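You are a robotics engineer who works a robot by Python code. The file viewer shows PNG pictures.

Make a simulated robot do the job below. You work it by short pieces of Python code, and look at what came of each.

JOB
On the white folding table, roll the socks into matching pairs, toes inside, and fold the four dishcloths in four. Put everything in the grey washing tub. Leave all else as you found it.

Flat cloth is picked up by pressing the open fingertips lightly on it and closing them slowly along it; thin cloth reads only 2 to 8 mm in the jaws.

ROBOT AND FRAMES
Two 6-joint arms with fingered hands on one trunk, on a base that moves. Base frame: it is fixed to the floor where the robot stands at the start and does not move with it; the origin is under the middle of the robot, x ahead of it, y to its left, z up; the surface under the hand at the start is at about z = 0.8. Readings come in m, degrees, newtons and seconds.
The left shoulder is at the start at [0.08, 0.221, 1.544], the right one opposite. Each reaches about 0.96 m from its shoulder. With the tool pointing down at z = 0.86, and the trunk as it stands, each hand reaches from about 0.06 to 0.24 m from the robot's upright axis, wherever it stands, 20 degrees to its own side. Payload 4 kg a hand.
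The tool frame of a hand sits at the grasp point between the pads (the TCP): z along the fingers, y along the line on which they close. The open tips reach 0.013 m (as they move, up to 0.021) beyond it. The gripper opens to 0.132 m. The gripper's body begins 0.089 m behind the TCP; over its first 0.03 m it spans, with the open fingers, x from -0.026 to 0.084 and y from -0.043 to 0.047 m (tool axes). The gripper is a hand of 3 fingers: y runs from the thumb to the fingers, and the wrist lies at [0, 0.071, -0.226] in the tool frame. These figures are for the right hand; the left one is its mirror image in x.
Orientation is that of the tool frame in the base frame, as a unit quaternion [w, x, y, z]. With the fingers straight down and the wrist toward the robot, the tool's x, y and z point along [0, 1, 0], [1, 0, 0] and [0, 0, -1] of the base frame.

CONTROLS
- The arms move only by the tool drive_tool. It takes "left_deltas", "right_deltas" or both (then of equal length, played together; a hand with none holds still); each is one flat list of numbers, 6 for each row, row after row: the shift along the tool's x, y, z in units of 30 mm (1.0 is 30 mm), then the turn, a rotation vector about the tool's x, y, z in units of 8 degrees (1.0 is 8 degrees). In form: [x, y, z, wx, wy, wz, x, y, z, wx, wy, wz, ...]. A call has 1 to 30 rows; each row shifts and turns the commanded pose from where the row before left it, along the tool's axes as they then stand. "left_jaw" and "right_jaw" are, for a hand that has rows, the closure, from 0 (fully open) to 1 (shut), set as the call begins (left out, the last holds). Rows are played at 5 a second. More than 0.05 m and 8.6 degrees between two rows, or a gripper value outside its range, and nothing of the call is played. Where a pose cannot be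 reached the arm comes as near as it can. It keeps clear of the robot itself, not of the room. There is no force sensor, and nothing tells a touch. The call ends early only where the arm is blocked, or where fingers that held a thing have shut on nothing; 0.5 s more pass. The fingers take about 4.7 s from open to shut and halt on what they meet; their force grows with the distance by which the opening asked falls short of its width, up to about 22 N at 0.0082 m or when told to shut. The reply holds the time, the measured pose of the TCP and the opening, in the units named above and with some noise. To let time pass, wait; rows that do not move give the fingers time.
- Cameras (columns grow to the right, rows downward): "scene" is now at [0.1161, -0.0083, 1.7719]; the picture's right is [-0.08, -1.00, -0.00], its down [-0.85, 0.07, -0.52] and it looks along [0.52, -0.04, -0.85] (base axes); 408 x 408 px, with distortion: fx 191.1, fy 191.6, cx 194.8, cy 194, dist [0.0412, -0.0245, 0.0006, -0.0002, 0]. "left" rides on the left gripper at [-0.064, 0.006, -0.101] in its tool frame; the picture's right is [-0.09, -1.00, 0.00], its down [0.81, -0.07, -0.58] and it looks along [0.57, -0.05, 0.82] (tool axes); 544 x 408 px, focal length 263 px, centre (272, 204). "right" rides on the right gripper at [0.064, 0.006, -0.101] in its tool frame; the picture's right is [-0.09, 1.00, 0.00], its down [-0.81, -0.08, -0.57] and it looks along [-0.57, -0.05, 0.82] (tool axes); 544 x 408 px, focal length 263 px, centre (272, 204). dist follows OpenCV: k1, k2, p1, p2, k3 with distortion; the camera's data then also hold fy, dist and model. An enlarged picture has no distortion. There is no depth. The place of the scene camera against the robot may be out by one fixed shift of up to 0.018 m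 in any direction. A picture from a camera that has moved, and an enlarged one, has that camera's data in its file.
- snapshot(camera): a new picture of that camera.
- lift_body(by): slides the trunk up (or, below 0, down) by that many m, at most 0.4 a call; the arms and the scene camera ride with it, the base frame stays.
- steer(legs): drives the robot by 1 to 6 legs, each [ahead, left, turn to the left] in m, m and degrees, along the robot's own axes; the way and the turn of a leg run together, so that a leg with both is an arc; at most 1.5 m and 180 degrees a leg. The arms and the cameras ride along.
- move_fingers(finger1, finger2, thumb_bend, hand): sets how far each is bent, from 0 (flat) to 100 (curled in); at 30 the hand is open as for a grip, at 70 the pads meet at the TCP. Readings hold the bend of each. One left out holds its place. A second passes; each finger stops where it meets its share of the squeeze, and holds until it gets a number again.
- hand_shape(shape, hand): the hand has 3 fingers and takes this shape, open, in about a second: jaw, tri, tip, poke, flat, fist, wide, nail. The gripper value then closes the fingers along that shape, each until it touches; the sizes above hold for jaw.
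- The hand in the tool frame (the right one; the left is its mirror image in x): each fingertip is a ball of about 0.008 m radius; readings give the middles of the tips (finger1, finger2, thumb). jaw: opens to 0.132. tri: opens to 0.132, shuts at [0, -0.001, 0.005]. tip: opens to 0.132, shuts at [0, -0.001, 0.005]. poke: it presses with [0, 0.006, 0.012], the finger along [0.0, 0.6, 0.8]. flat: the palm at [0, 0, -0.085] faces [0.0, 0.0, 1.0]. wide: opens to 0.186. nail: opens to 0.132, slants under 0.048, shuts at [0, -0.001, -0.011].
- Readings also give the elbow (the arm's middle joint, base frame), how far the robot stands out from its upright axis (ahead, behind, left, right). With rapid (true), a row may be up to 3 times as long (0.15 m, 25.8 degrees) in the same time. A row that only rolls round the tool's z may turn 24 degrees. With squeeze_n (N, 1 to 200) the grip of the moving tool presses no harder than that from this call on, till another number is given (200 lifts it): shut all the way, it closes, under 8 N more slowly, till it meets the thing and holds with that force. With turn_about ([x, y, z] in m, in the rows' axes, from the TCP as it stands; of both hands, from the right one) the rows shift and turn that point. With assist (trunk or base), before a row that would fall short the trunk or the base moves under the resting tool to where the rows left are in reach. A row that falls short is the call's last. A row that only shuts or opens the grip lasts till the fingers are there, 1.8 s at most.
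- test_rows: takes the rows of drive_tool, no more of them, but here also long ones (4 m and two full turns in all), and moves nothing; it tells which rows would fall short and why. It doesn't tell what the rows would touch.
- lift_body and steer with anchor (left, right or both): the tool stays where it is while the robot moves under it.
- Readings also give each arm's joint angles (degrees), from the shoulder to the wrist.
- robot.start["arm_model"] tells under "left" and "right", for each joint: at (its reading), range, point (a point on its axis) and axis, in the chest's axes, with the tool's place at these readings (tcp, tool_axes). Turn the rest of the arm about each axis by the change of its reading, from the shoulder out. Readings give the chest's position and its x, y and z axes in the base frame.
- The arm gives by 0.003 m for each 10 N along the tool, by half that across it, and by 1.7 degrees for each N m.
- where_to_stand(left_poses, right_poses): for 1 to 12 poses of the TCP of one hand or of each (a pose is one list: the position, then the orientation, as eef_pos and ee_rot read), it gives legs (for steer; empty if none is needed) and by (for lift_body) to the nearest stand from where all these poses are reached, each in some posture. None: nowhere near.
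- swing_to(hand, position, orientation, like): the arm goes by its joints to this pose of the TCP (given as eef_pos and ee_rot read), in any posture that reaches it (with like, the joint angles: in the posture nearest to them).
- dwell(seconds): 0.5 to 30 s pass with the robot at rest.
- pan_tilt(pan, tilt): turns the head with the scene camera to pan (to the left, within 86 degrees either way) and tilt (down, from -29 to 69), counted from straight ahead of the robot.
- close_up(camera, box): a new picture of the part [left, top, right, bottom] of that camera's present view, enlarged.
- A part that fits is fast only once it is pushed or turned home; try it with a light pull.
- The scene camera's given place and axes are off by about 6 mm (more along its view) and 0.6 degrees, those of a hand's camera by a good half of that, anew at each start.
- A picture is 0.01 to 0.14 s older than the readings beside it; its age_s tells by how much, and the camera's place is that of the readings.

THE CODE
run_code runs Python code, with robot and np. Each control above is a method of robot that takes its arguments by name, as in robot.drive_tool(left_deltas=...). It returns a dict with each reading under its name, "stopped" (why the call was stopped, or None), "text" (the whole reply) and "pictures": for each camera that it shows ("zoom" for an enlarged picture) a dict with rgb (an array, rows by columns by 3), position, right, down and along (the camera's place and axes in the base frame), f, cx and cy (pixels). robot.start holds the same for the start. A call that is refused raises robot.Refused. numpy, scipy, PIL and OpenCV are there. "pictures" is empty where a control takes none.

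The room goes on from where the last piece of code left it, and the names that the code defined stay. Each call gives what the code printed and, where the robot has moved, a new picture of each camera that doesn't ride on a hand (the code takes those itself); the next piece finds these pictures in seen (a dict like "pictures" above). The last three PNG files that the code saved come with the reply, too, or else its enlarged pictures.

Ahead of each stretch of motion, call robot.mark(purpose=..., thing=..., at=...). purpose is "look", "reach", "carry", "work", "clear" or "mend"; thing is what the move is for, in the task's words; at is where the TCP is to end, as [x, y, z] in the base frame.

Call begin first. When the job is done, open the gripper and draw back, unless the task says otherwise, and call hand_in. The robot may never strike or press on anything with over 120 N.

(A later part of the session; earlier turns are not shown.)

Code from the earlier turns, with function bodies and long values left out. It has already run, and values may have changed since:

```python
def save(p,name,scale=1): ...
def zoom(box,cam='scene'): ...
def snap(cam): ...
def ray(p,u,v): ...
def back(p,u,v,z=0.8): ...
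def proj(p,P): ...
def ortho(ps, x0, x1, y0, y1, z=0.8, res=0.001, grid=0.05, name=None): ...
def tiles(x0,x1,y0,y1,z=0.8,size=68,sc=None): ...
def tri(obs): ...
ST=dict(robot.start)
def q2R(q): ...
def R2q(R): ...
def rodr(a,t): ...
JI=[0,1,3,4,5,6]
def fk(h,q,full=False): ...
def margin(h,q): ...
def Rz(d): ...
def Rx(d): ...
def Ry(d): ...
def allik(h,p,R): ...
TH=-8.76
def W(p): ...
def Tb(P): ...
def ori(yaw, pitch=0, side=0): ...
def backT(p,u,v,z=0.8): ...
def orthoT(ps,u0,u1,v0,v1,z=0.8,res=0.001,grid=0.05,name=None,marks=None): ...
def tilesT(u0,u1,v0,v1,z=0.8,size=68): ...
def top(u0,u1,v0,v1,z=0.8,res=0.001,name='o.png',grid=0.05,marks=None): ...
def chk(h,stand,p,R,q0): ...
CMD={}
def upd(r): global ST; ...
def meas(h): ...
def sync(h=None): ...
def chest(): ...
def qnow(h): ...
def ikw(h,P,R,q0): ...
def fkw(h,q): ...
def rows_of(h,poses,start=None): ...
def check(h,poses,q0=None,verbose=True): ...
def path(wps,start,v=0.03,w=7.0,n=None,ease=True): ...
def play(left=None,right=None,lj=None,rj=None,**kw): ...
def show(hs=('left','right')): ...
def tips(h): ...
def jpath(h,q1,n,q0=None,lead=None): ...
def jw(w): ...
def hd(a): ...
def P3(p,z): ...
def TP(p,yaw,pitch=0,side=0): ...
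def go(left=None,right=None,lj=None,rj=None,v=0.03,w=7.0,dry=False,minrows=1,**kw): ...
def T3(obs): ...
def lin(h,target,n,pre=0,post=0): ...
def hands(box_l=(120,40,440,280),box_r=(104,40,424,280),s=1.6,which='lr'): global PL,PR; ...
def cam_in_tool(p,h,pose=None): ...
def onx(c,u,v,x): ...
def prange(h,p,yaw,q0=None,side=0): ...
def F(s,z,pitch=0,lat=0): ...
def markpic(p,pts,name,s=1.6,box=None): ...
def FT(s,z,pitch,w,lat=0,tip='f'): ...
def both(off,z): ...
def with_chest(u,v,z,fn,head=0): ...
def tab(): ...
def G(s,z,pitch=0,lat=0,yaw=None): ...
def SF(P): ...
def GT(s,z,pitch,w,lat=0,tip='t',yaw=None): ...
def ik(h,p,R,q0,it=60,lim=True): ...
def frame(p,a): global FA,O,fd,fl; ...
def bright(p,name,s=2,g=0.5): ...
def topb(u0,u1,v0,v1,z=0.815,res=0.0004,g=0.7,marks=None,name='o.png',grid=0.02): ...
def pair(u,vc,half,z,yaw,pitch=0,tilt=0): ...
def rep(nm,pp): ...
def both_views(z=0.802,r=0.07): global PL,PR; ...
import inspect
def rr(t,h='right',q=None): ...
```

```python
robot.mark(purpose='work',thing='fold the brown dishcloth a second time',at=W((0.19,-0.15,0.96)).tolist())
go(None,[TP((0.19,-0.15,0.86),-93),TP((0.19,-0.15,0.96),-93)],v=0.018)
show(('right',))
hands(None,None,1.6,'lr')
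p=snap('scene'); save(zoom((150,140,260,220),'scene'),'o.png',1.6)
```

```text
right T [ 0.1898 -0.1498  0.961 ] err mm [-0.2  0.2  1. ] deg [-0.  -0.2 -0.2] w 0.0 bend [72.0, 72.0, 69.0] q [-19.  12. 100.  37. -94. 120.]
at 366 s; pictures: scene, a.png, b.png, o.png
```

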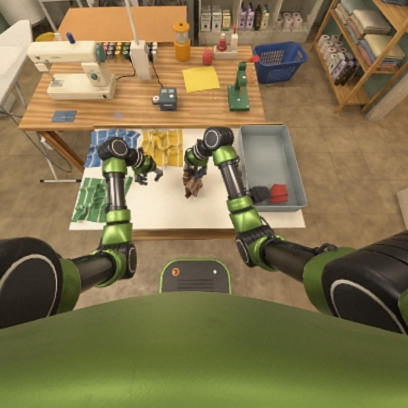

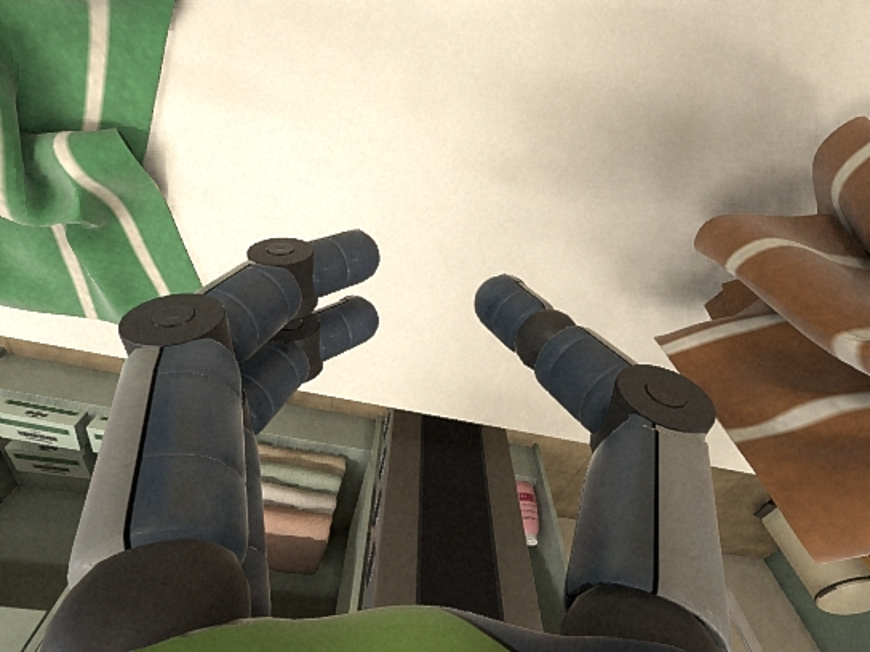

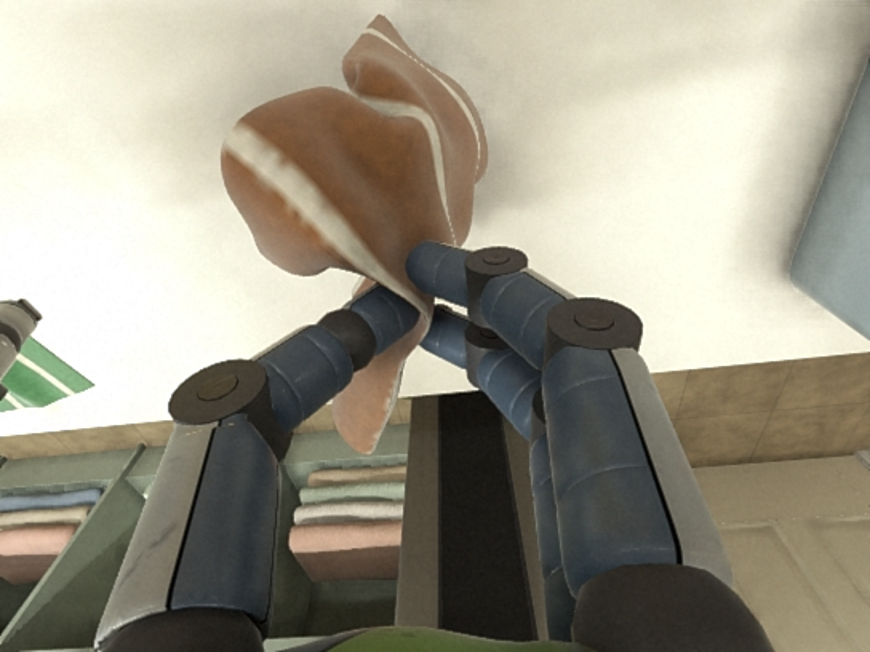

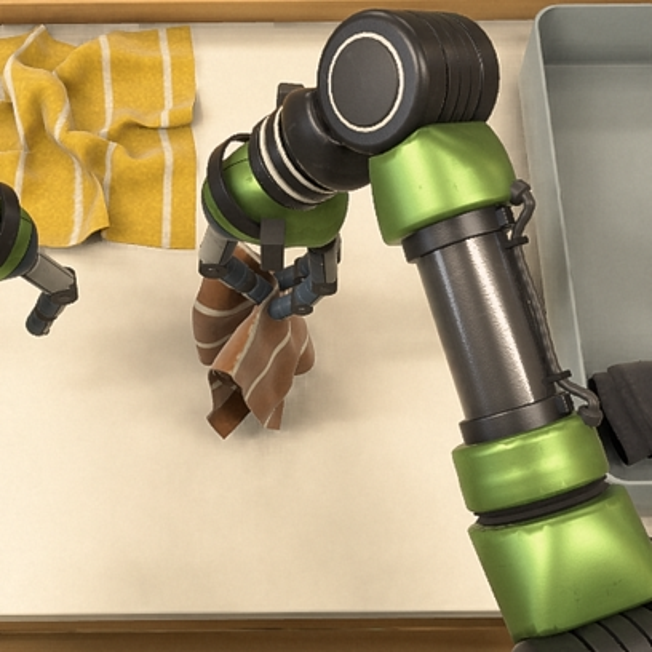

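```python
wps=[TP((0.21,-0.18,1.03),-103,2),TP((0.30,-0.33,1.06),-135,8),TP((0.43,-0.47,1.05),-166,14),TP((0.472,-0.505,0.985),-174,14)]
go(None,wps,dry=True)
robot.mark(purpose='carry',thing='brown dishcloth',at=W((0.385,-0.505,0.835)).tolist())
go(None,wps,v=0.028,w=6)
show(('right',))
hands(None,None,1.6,'r')
p=snap('scene'); save(zoom((225,110,325,215),'scene'),'o.png',1.6)
```

```text
right rows 19 min margin 16 max joint step 8 bad [] end q [ 15.  39.  58.  23. -47. 151.]
right T [ 0.4734 -0.5051  0.9849] err mm [ 1.4 -0.1 -0.1] deg [-0.  -0.1 -0.4] w 0.0 bend [72.0, 72.0, 69.0] q [ 15.  38.  60.  23. -48. 151.]
at 372 s; pictures: scene, b.png, o.png
```

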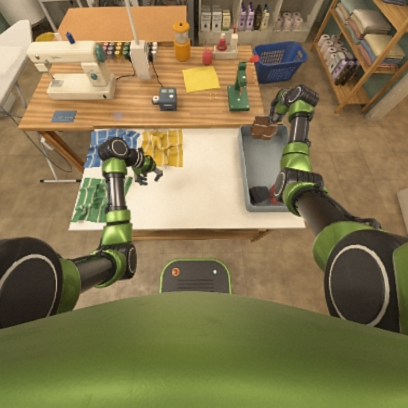

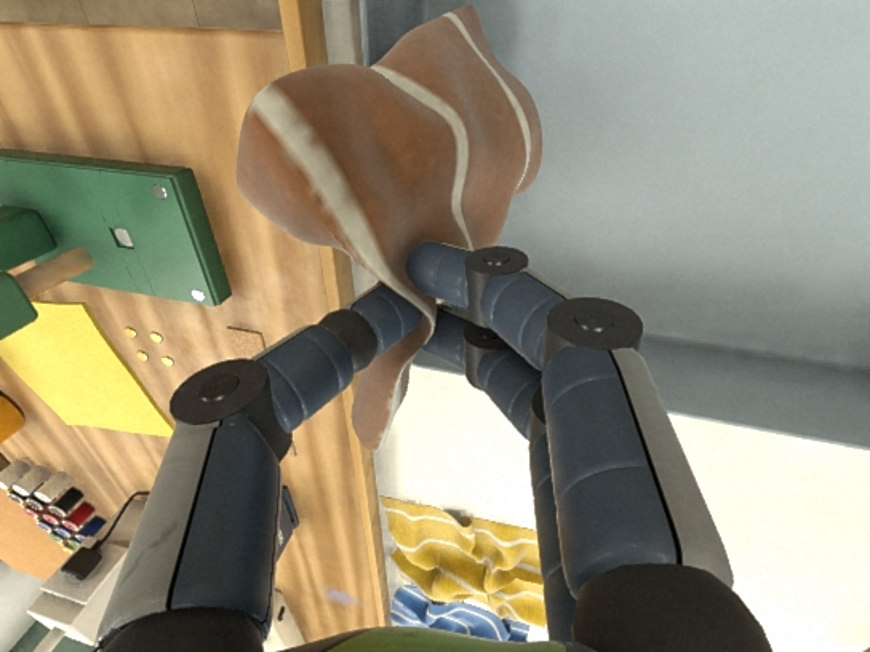

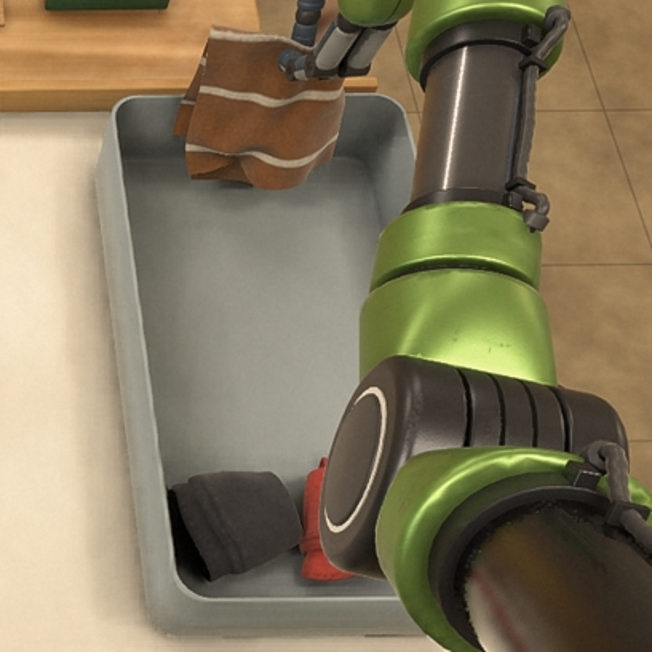

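```python
wps=[TP((0.465,-0.505,0.955),-175,14),TP((0.44,-0.505,0.928),-176,17),TP((0.415,-0.505,0.905),-177,24)]
go(None,wps,v=0.014,w=4)
show(('right',))
hands(None,None,1.6,'r')
p=snap('scene'); save(zoom((230,110,300,180),'scene'),'o.png',1.6)
```

```text
right T [ 0.4157 -0.5048  0.9049] err mm [ 0.7  0.2 -0.1] deg [-0.2 -0.2 -0.1] w 0.0 bend [72.0, 72.0, 69.0] q [ 17.  22.  69.  34. -33. 142.]
at 374 s; pictures: scene, b.png, o.png
```

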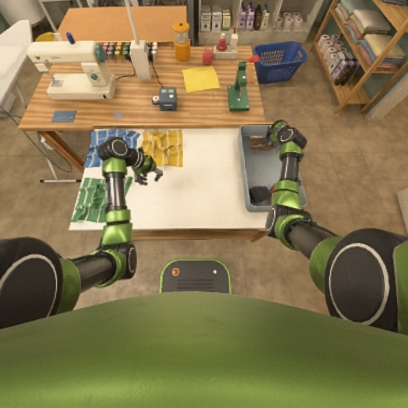

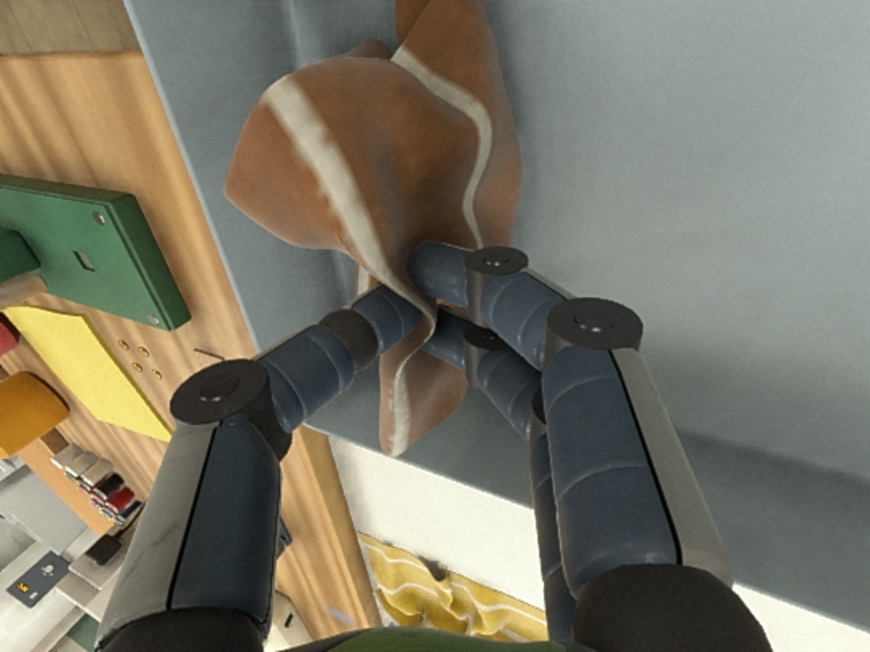

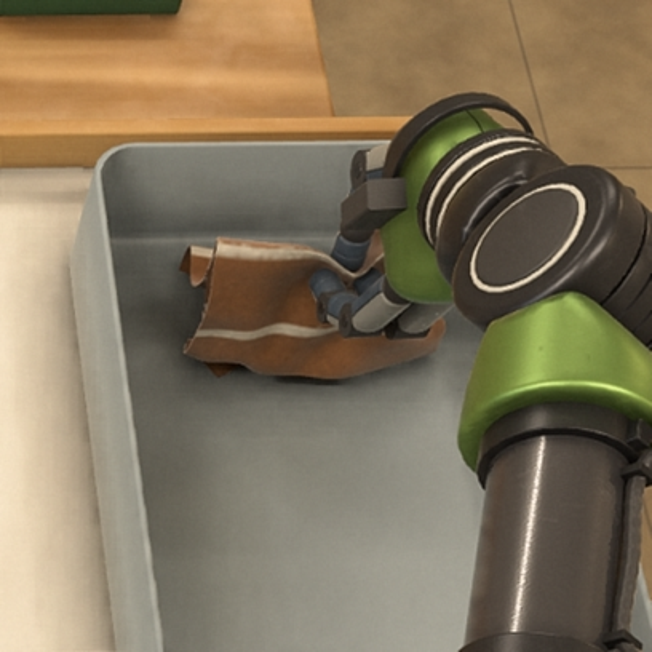

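```python
wps=[TP((0.385,-0.505,0.872),-178,34),TP((0.362,-0.505,0.842),-178,46)]
go(None,wps,v=0.014,w=4)
show(('right',))
hands(None,None,1.6,'r')
p=snap('scene'); save(zoom((230,110,300,180),'scene'),'o.png',1.6)
```

```text
right T [ 0.3628 -0.5051  0.8418] err mm [ 0.8 -0.1 -0.2] deg [ 0.  -0.2  0.1] w 0.0 bend [72.0, 72.0, 69.0] q [ 21.  10.  63. 118. -26.  58.]
at 377 s; pictures: scene, b.png, o.png
```

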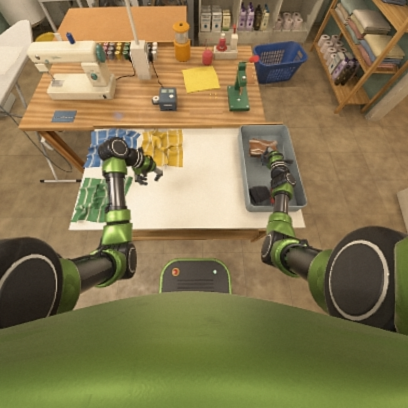

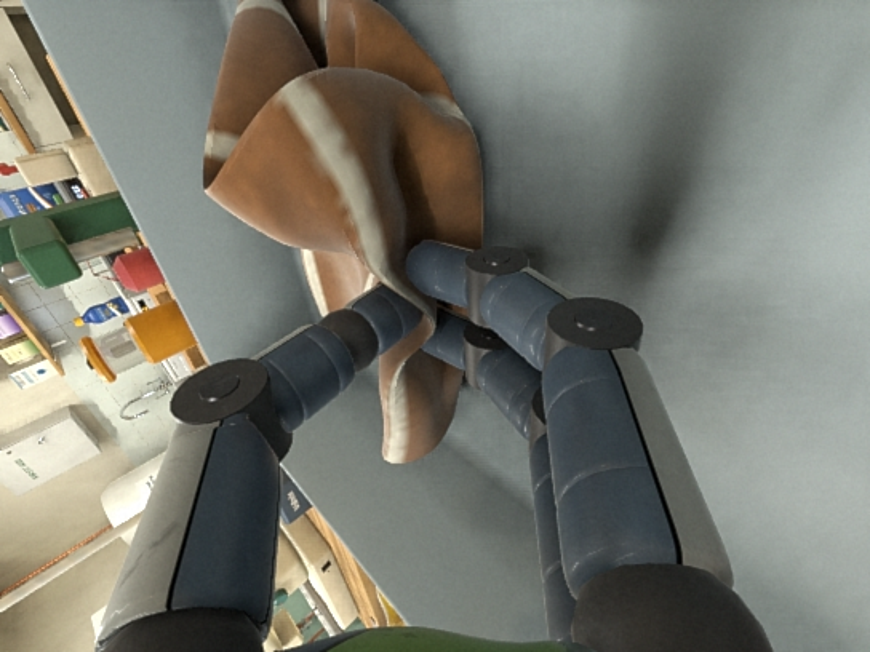

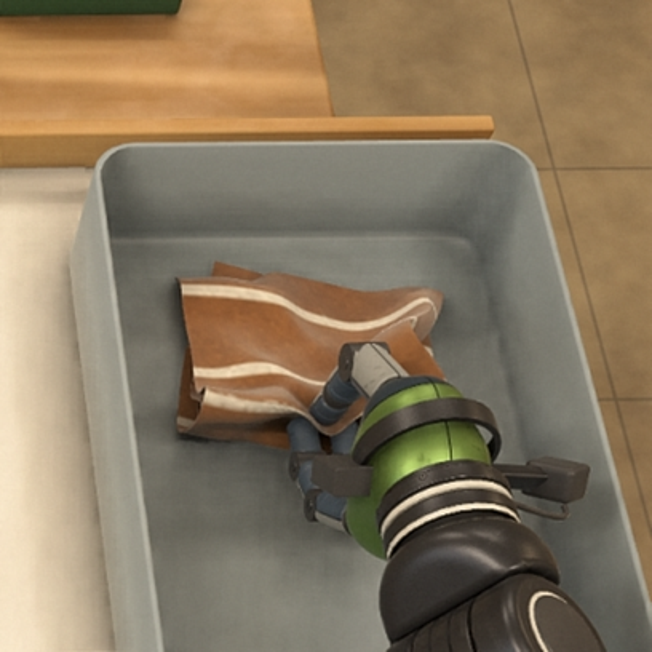

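```python
robot.mark(purpose='clear',thing='brown dishcloth',at=W((0.31,-0.50,0.93)).tolist())
play(None,[CMD['right']]*4,rj=jw(0.026))
go(None,[TP((0.338,-0.505,0.838),-178,42),TP((0.315,-0.505,0.845),-178,36),TP((0.305,-0.50,0.88),-172,26),TP((0.30,-0.48,0.945),-160,15)],v=0.016,w=5)
show(('right',))
hands(None,None,1.6,'r')
p=snap('scene'); save(zoom((230,110,300,180),'scene'),'o.png',1.6)
```

```text
right T [ 0.3009 -0.4805  0.9456] err mm [ 0.9 -0.5  0.6] deg [ 0.1 -0.2 -0.1] w 0.0276 bend [62.0, 62.0, 61.0] q [ 21.  11.  95.  37. -64. 135.]
at 381 s; pictures: scene, b.png, o.png
```

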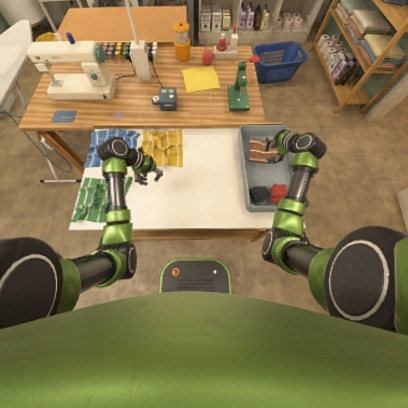

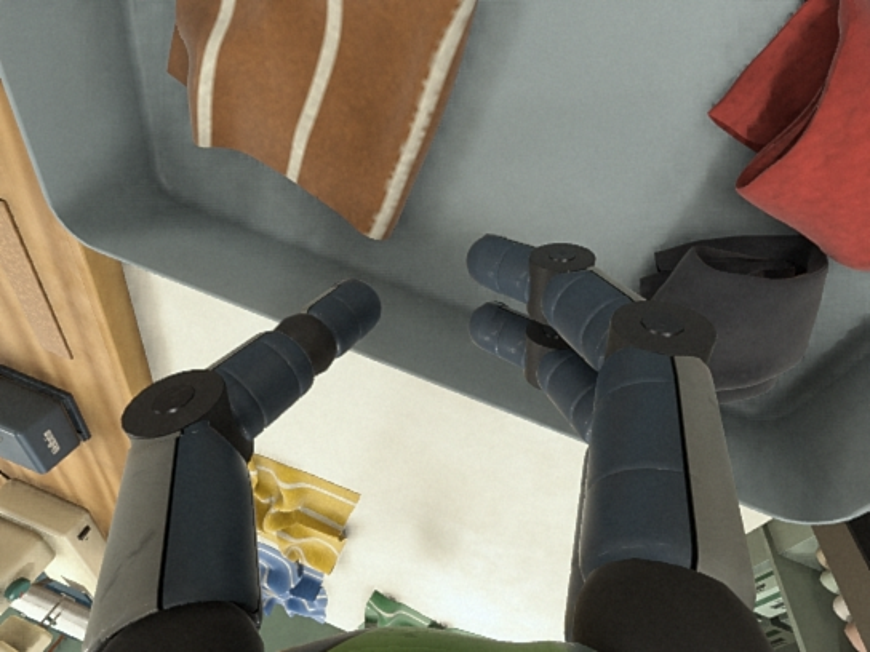

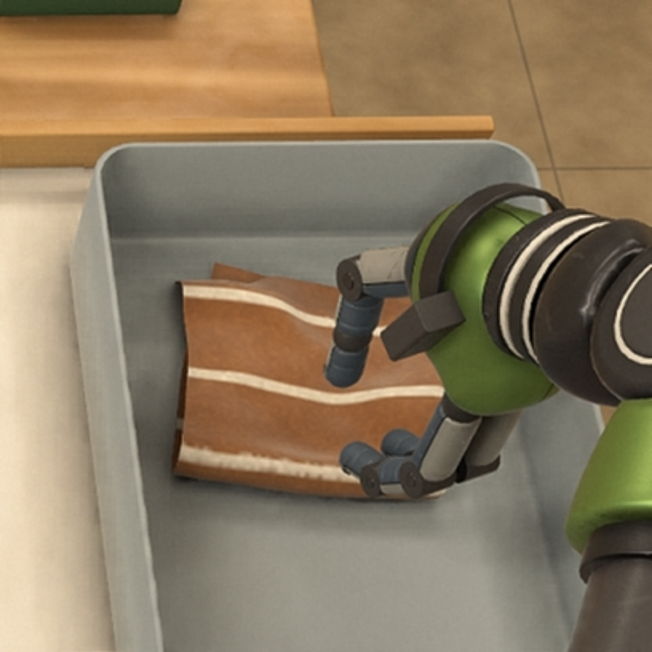

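```python
o,ps=top(0.0,0.6,-0.66,0.46,z=0.803,res=0.001,name='o.png')
save(zoom((130,120,200,175),'scene'),'a.png',2.0)
save(zoom((300,0,544,250),'right'),'b.png',1.4)
```

```text
at 381 s; pictures: o.png, a.png, b.png
```

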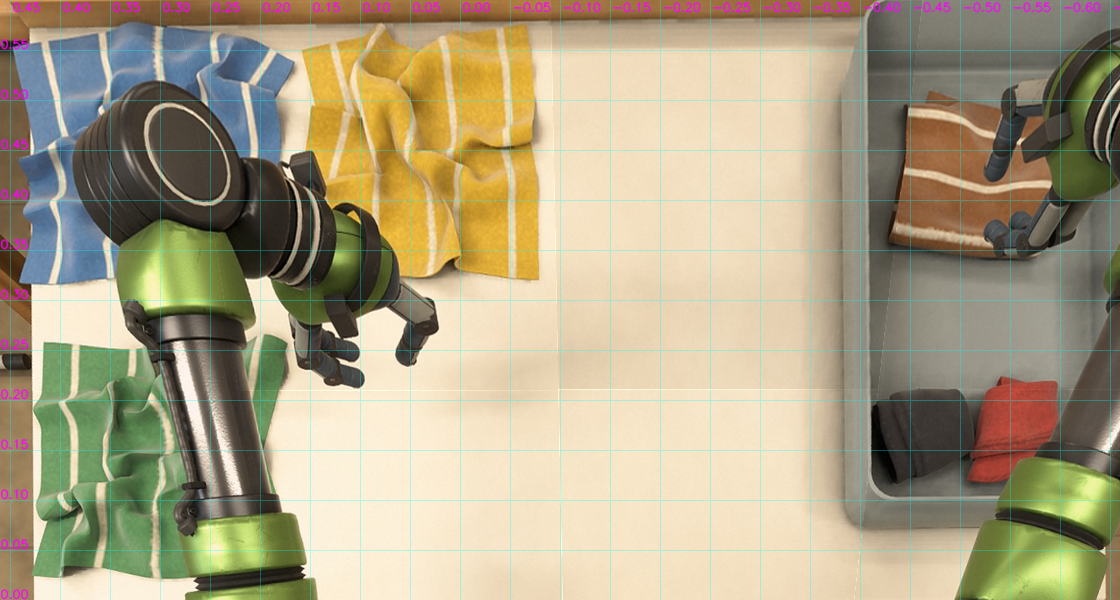

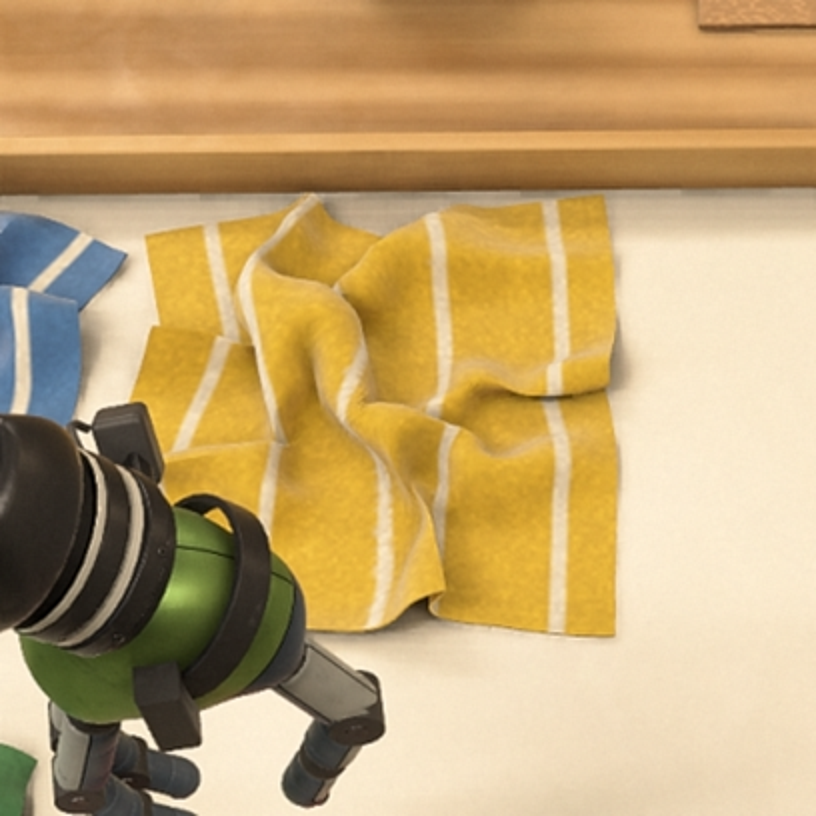

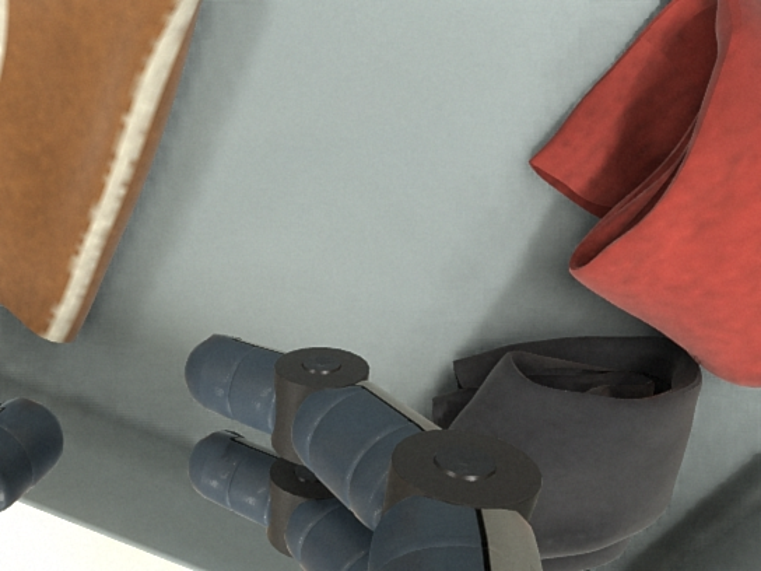

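```python
qL=qnow('left').copy(); 
def rp(nm,pp):
    print(nm,'|',rr(pp[0],'left'),'|',rr(pp[1],'right'))
for yaw in (150,160):
    print('yaw',yaw)
    rp('pick',(TP((0.36,0.125,0.814),yaw),TP((0.35,-0.055,0.814),-yaw)))
    for (u,vc,z,p) in [(0.33,0.0,0.95,0),(0.30,-0.04,1.04,0),(0.30,-0.04,1.04,15),(0.22,-0.06,0.98,10),(0.15,-0.06,0.93,10),(0.15,-0.06,0.93,0),(0.22,-0.06,0.92,-5),(0.29,-0.06,0.83,0),(0.29,-0.06,0.83,-20)]:
        rp(str((u,vc,z,p)),pair(u,vc,0.12,z,yaw,p))
```

```text
yaw 150
pick | [  9  29  50  31 -50 127] m44  | [-27  50  12   5 -22 172] m0 X0.007
(0.33, 0.0, 0.95, 0) | [  9  22  84  25 -74 142] m30  | [-22  28  75   6 -63 171] m0 
(0.3, -0.04, 1.04, 0) | [  4  21 101  21 -88 152] m20  | [-19  25  95   7 -81 171] m1 
(0.3, -0.04, 1.04, 15) | [  9  13 108  32 -76 147] m25  | [-18  16 105  11 -66 169] m3 
(0.22, -0.06, 0.98, 10) | [  6   1 115  28 -74 147] m25  | [-19   4 112   9 -66 169] m2 
(0.15, -0.06, 0.93, 10) | [  7 -12 119  30 -67 141] m27  | [-23  -8 116   6 -58 172] m0 X0.003
(0.15, -0.06, 0.93, 0) | [  3  -7 117  21 -76 148] m23  | [-24  -2 112   4 -70 172] m0 X0.012
(0.22, -0.06, 0.92, -5) | [  1   6 102  18 -78 150] m22  | [-21  11  96   6 -72 171] m1 
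(0.29, -0.06, 0.83, 0) | [  2  14  76  24 -57 141] m31  | [-17  18  70  11 -49 163] m8 
(0.29, -0.06, 0.83, -20) | [ -3  27  59  10 -68 150] m21  | [-19  34  47   4 -61 168] m4 
yaw 160
pick | [  8  28  53  24 -46 141] m31  | [-28  45  22  -6 -27 172] m0 X0.108
(0.33, 0.0, 0.95, 0) | [  7  21  86  18 -71 152] m19  | [-23  28  75  -2 -63 172] m0 X0.063
(0.3, -0.04, 1.04, 0) | [  3  20 102  15 -85 161] m11  | [-21  25  95   0 -80 172] m0 X0.047
(0.3, -0.04, 1.04, 15) | [  6  12 110  22 -71 157] m15  | [-21  15 105   0 -66 172] m0 X0.047
(0.22, -0.06, 0.98, 10) | [  3  -1 117  19 -69 158] m14  | [-22   4 112  -1 -65 172] m0 X0.054
(0.15, -0.06, 0.93, 10) | [  4 -13 120  20 -61 154] m17  | [-26  -8 116  -5 -58 172] m0 X0.081
(0.15, -0.06, 0.93, 0) | [  1  -7 118  14 -73 159] m12  | [-26  -2 112  -4 -70 172] m0 X0.075
(0.22, -0.06, 0.92, -5) | [  0   6 102  12 -75 161] m11  | [-22  11  96  -1 -72 172] m0 X0.053
(0.29, -0.06, 0.83, 0) | [  1  13  77  16 -53 154] m18  | [-19  18  71   1 -48 172] m0 X0.035
(0.29, -0.06, 0.83, -20) | [ -2  27  58   6 -66 161] m11  | [-19  34  47   1 -60 172] m0 X0.037
at 381 s; pictures: none, as the robot has not moved
```

```python
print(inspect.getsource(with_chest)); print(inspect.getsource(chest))
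print(Tb(chest()[0]))
for k in ST:
    if 'stand' in k or 'ahead' in k or 'base' in k or 'chest' in k: print(k,ST[k])
```

```text
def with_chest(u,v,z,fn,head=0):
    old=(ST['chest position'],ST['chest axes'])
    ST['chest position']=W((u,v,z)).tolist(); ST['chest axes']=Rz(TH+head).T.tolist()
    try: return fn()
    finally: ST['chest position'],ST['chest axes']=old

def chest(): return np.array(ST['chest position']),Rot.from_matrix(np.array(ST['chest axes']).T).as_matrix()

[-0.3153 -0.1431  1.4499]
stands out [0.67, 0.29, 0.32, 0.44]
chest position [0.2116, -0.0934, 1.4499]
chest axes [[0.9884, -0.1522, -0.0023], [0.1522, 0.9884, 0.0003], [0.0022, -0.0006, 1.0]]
at 381 s; pictures: none, as the robot has not moved
```

```python
def tst():
    rp('pick',(TP((0.36,0.125,0.814),155),TP((0.35,-0.055,0.814),-155)))
    for (u,vc,z,p) in [(0.30,-0.02,1.04,0),(0.15,-0.03,0.93,5),(0.22,-0.03,0.92,-5),(0.29,-0.03,0.83,-10)]:
        rp(str((u,vc,z,p)),pair(u,vc,0.12,z,152,p))
    for (u,z,y,p) in [(0.472,1.03,-174,14),(0.472,0.985,-174,14),(0.44,0.94,-176,17),(0.415,0.915,-177,24),(0.37,0.855,-178,46)]:
        print('   tub',u,z,p,rr(TP((u,-0.505,z),y,p)))
for (v,z) in [(0.0,1.45),(0.03,1.45),(0.03,1.40)]:
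    print('stand',v,z); with_chest(-0.312,v,z,tst)
```

```text
stand 0.0 1.45
pick | [ -7  27  53  17 -43 154] m18  | [-14  28  52  10 -41 164] m7 
(0.3, -0.02, 1.04, 0) | [-11  21 101  11 -84 165] m6  | [ -6  21 102  14 -85 161] m10 
(0.15, -0.03, 0.93, 5) | [-16  -8 117   9 -65 168] m4  | [ -5 -10 119  17 -67 156] m15 
(0.22, -0.03, 0.92, -5) | [-15   8 100   8 -73 167] m5  | [ -6   6 102  13 -75 159] m13 
(0.29, -0.03, 0.83, -10) | [-13  21  66   9 -59 163] m9  | [ -6  19  69  12 -61 155] m16 
   tub 0.472 1.03 14 [ 27  50  44  34 -51 136] m36 
   tub 0.472 0.985 14 [ 27  52  33  40 -44 128] m31 
   tub 0.44 0.94 17 [ 29  42  44  43 -42 126] m41 
   tub 0.415 0.915 24 [ 31  33  52  53 -39 118] m49 
   tub 0.37 0.855 46 [ 37  24  43 110 -42  61] m41 
stand 0.03 1.45
pick | [-10  28  51  14 -41 158] m14  | [-11  26  54  13 -42 160] m12 
(0.3, -0.02, 1.04, 0) | [-14  22  99   9 -83 168] m3  | [ -2  20 102  16 -86 158] m13 
(0.15, -0.03, 0.93, 5) | [-21  -7 116   5 -64 172] m0 X0.005 | [  1 -10 119  21 -69 151] m20 
(0.22, -0.03, 0.92, -5) | [-19   9  98   6 -73 171] m1  | [ -2   6 102  15 -76 155] m17 
(0.29, -0.03, 0.83, -10) | [-16  23  64   7 -58 166] m5  | [ -3  19  70  14 -62 151] m20 
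   tub 0.472 1.03 14 [ 29  55  35  38 -49 130] m32 
   tub 0.472 0.985 14 [ 29  63  12  50 -38 114] m10 
   tub 0.44 0.94 17 [ 31  47  34  48 -40 119] m32 
   tub 0.415 0.915 24 [ 33  37  45  58 -39 111] m42 
   tub 0.37 0.855 46 [ 39  30  34 112 -45  57] m32 
stand 0.03 1.4
pick | [-10  26  63  12 -51 161] m10  | [-11  24  66  11 -52 163] m9 
(0.3, -0.02, 1.04, 0) | [-14  26 103   9 -90 169] m2  | [ -2  24 106  16 -93 160] m11 
(0.15, -0.03, 0.93, 5) | [-21  -5 122   5 -73 172] m0 X0.010 | [  1  -8 125  20 -77 154] m17 
(0.22, -0.03, 0.92, -5) | [-19  11 104   5 -81 171] m0  | [ -2   8 108  15 -84 157] m15 
(0.29, -0.03, 0.83, -10) | [-16  22  74   6 -66 167] m4  | [ -3  19  79  13 -70 153] m18 
   tub 0.472 1.03 14 [ 29  55  44  34 -56 136] m35 
   tub 0.472 0.985 14 [ 29  55  36  38 -50 131] m34 
   tub 0.44 0.94 17 [ 31  44  48  40 -48 130] m42 
   tub 0.415 0.915 24 [ 33  35  57  49 -45 123] m48 
   tub 0.37 0.855 46 [ 39  23  54  98 -42  76] m51
at 381 s; pictures: none, as the robot has not moved
```

```python
robot.mark(purpose='reach',thing='yellow dishcloth',at=W((0.35,-0.052,0.814)).tolist())
r=upd(robot.steer(legs=[[0.0,0.152,0]])); print(r['stopped']); sync()
c,Rc=chest(); print(Tb(c),np.degrees(np.arctan2(Rc[1,0],Rc[0,0]))-TH)
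show()
o,ps=top(0.2,0.6,-0.15,0.25,z=0.803,res=0.0005,name='o.png')
hands(None,None,1.6,'l')
```

```text
None
[-0.3154  0.011   1.4499] 0.09827458770120501
left T [0.1791 0.2031 0.9288] err mm [0. 0. 0.] deg [0. 0. 0.] w 0.0298 bend [61.0, 61.0, 61.0] q [   6.    5.  104.   41. -102.  106.]
right T [ 0.3013 -0.3259  0.9457] err mm [0. 0. 0.] deg [0. 0. 0.] w 0.0276 bend [62.0, 62.0, 61.0] q [ 21.  11.  95.  37. -64. 135.]
at 383 s; pictures: scene, o.png, a.png
```

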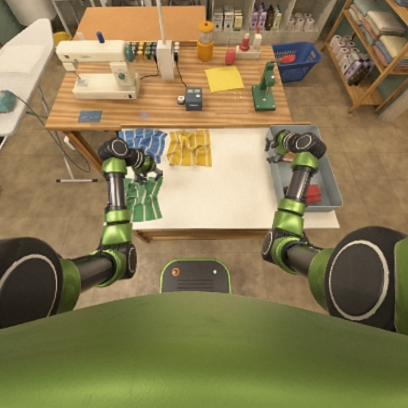

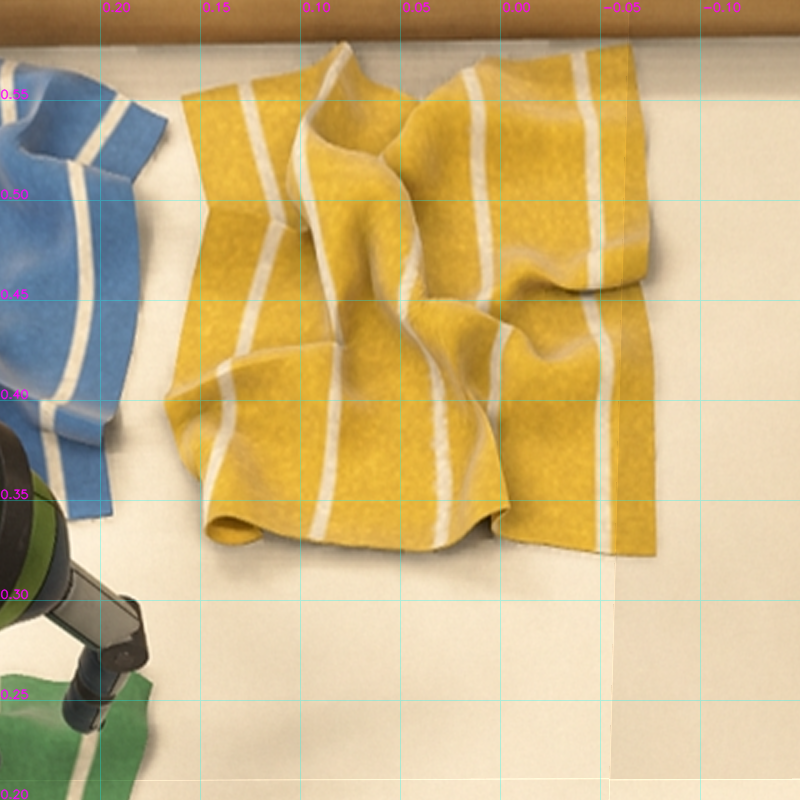

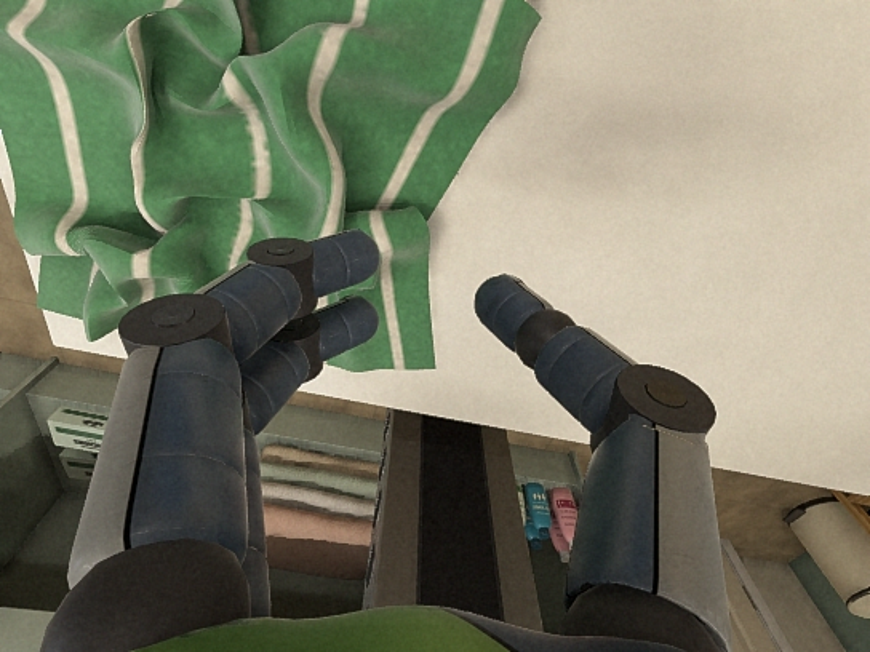

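```python
yR=-152
go(None,[TP((0.325,-0.17,0.915),-156,8),TP((0.35,-0.062,0.86),yR,1),TP((0.352,-0.052,0.828),yR)],rj=jw(0.025),v=0.028)
show(('right',))
def oneview(h,z=0.802,r=0.07,name='a.png'):
    p=snap(h); c=Tb(meas(h)[0]); u0=round(c[0]-r,2); v0=round(c[1]-r,2)
    orthoT(p,u0,u0+2*r,v0,v0+2*r,z=z,res=0.0002,grid=0.02,name=name,marks=tips(h))
oneview('right'); hands(None,None,1.6,'r'); print(tips('right'))
```

```text
right T [ 0.3523 -0.0531  0.8278] err mm [ 0.3 -1.1 -0.2] deg [-0.1 -0.1  0.1] w 0.0244 bend [63.0, 62.0, 63.0] q [-13.  27.  56.  13. -45. 159.]
[[ 0.3404 -0.0729  0.8229]
 [ 0.3277 -0.0525  0.8228]
 [ 0.3708 -0.0432  0.8242]]
at 386 s; pictures: scene, a.png, b.png
```

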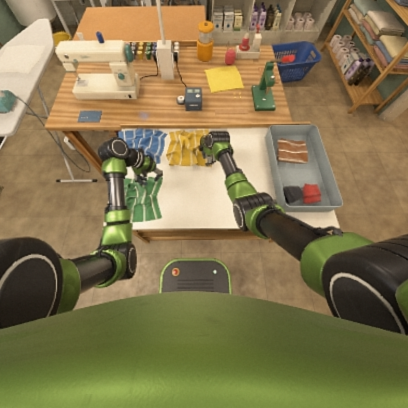

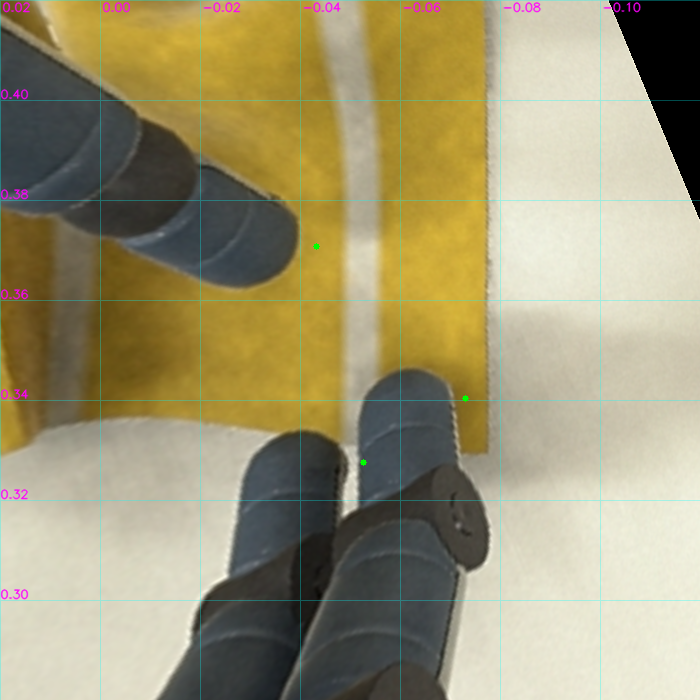

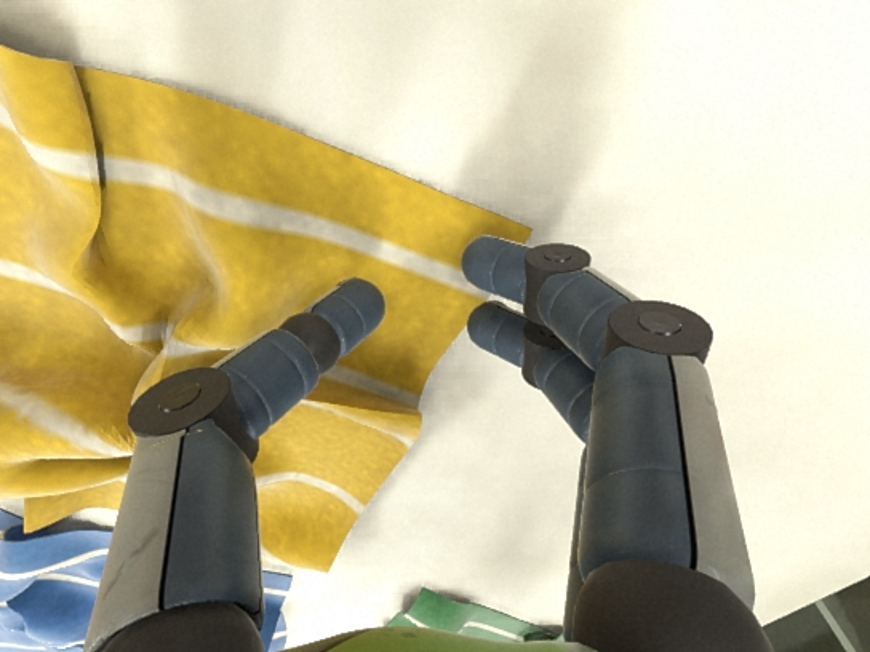

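```python
def dvec(yaw): return np.array([np.cos(np.radians(yaw)),np.sin(np.radians(yaw)),0])
def pinch(spec,zp=0.8138,shift=0.010,nclose=4):
    # spec: hand -> (u,v,yaw)
    a={h:None for h in ('left','right')}
    for h,(u,v,y) in spec.items():
        a[h]=[TP((u,v,zp+0.007),y),TP((u,v,zp+0.002),y),TP((u,v,zp),y),TP((u,v,zp),y)]
    play(a['left'],a['right']); show(tuple(spec))
    for h,(u,v,y) in spec.items():
        a[h]=lin(h,TP(np.array((u,v,zp))-shift*dvec(y),y),nclose,post=2)
    play(a['left'],a['right'],1,1); show(tuple(spec))
pinch({'right':(0.361,-0.051,yR)})
hands(None,None,1.6,'r')
```

```text
right T [ 0.3612 -0.052   0.8153] err mm [ 0.2 -1.   1.5] deg [0.  0.  0.1] w 0.0245 bend [63.0, 62.0, 63.0] q [-13.  30.  49.  14. -41. 158.]
right T [ 0.3715 -0.0468  0.8161] err mm [ 1.6 -0.5  2.3] deg [ 0.2 -0.1  0.3] w 0.0 bend [71.0, 69.0, 70.0] q [-13.  33.  45.  15. -39. 157.]
at 389 s; pictures: scene, b.png
```

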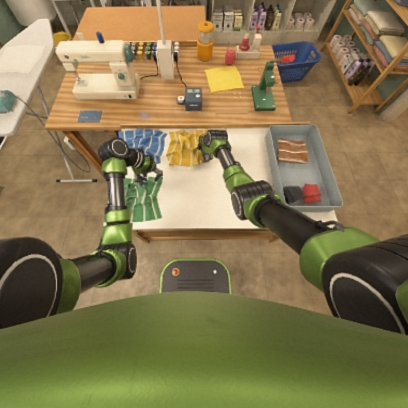

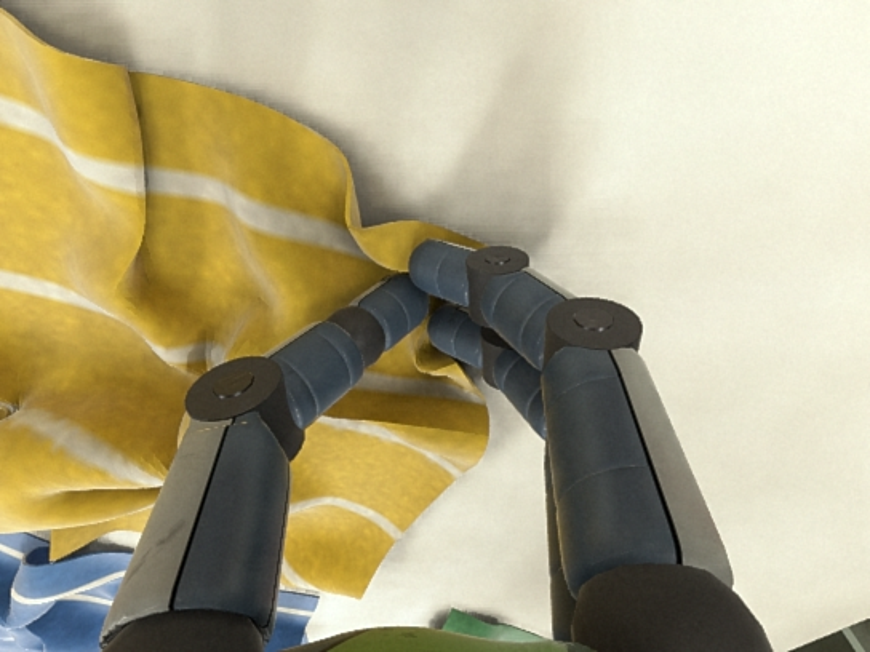

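```python
save(zoom((210,110,330,260),'right'),'a.png',1.4)
robot.mark(purpose='work',thing='draw the yellow dishcloth nearer to unroll its corner',at=W((0.335,-0.075,0.83)).tolist())
go(None,[TP((0.366,-0.050,0.826),yR),TP((0.335,-0.075,0.832),yR)],v=0.015)
show(('right',))
hands(None,None,1.6,'r')
```

```text
right T [ 0.3347 -0.0758  0.832 ] err mm [-0.3 -0.8  0. ] deg [0.2 0.  0.1] w 0.0 bend [73.0, 71.0, 70.0] q [-11.  22.  64.  14. -48. 158.]
at 391 s; pictures: scene, a.png, b.png
```

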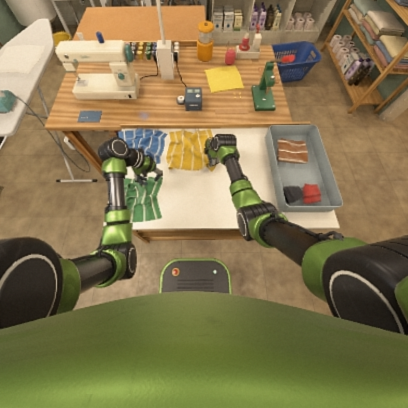

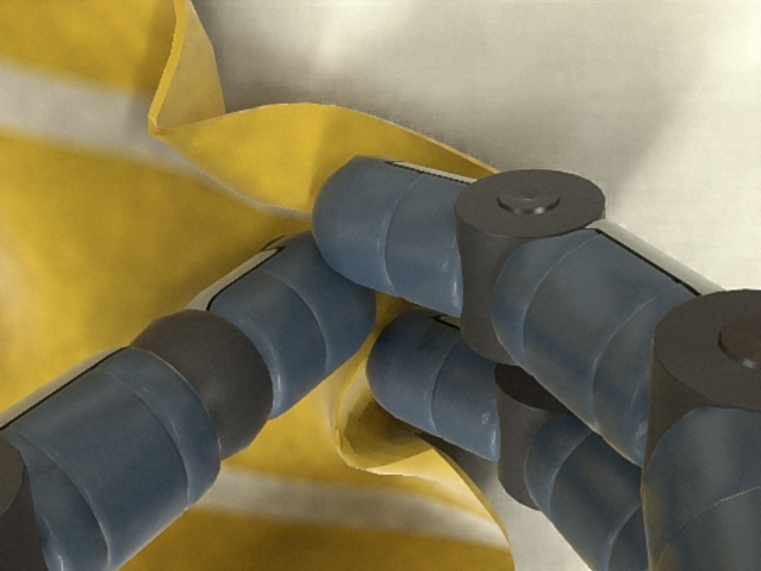

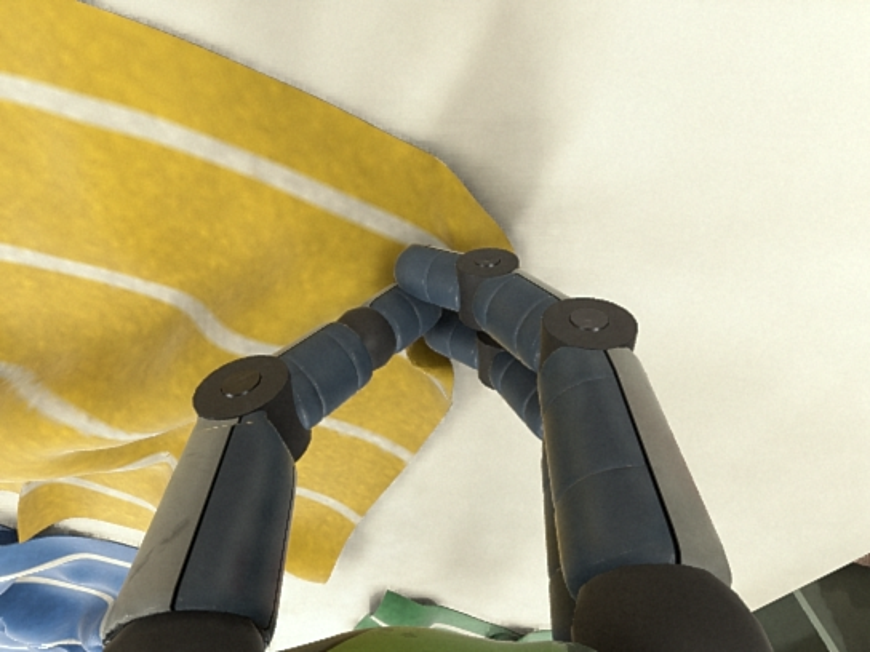

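```python
save(zoom((210,110,340,260),'right'),'a.png',1.4)
o,ps=top(0.2,0.6,-0.15,0.25,z=0.803,res=0.0005,name='o.png')
```

```text
at 391 s; pictures: a.png, o.png
```

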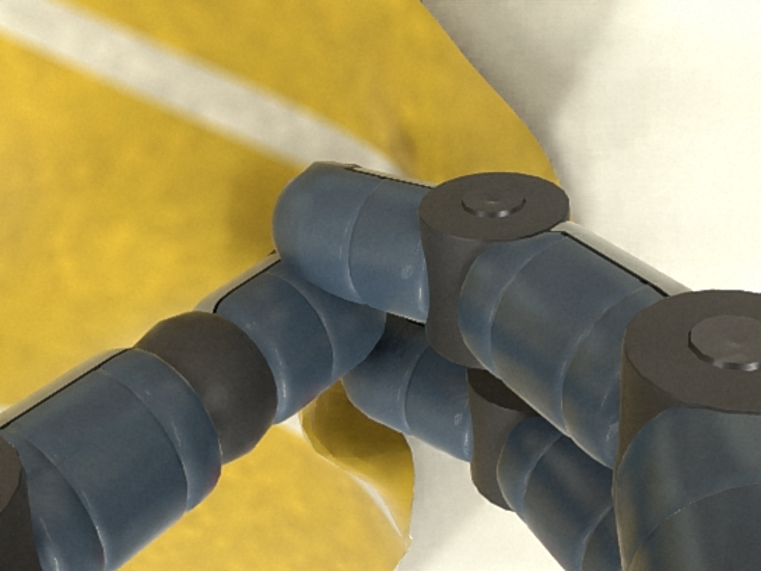

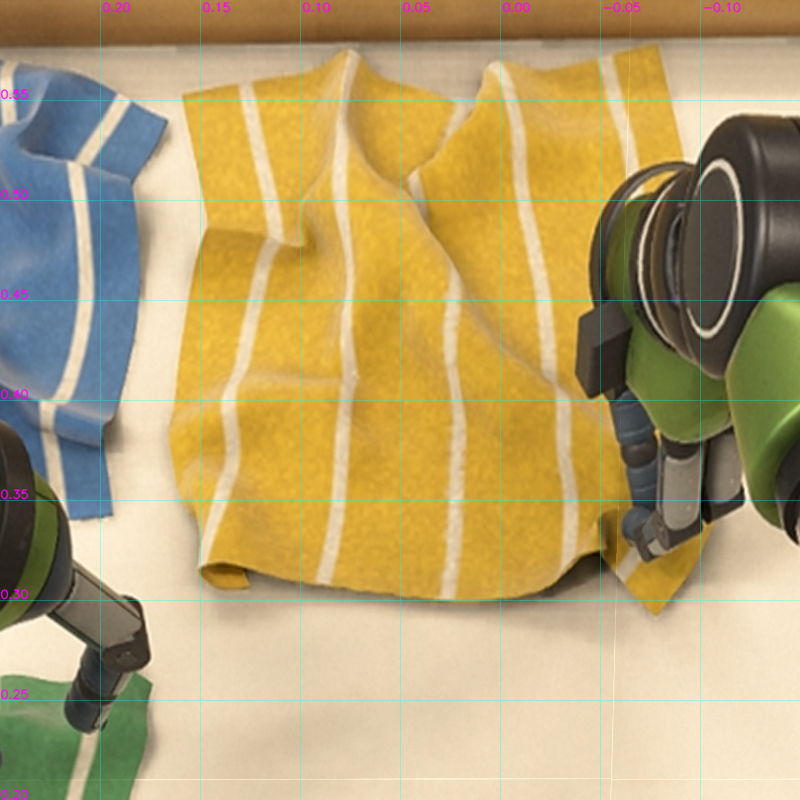

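```python
robot.mark(purpose='mend',thing='yellow dishcloth',at=W((0.338,-0.062,0.814)).tolist())
play(None,lin('right',TP((0.335,-0.066,0.836),yR),3,post=3),rj=jw(0.036))
oneview('right'); hands(None,None,1.6,'r'); print(tips('right'))
o,ps=top(0.2,0.6,-0.15,0.25,z=0.803,res=0.0005,name='o.png')
```

```text
[[ 0.3178 -0.0899  0.8311]
 [ 0.3068 -0.0687  0.8298]
 [ 0.359  -0.0551  0.8311]]
at 392 s; pictures: scene, a.png, b.png, o.png
```

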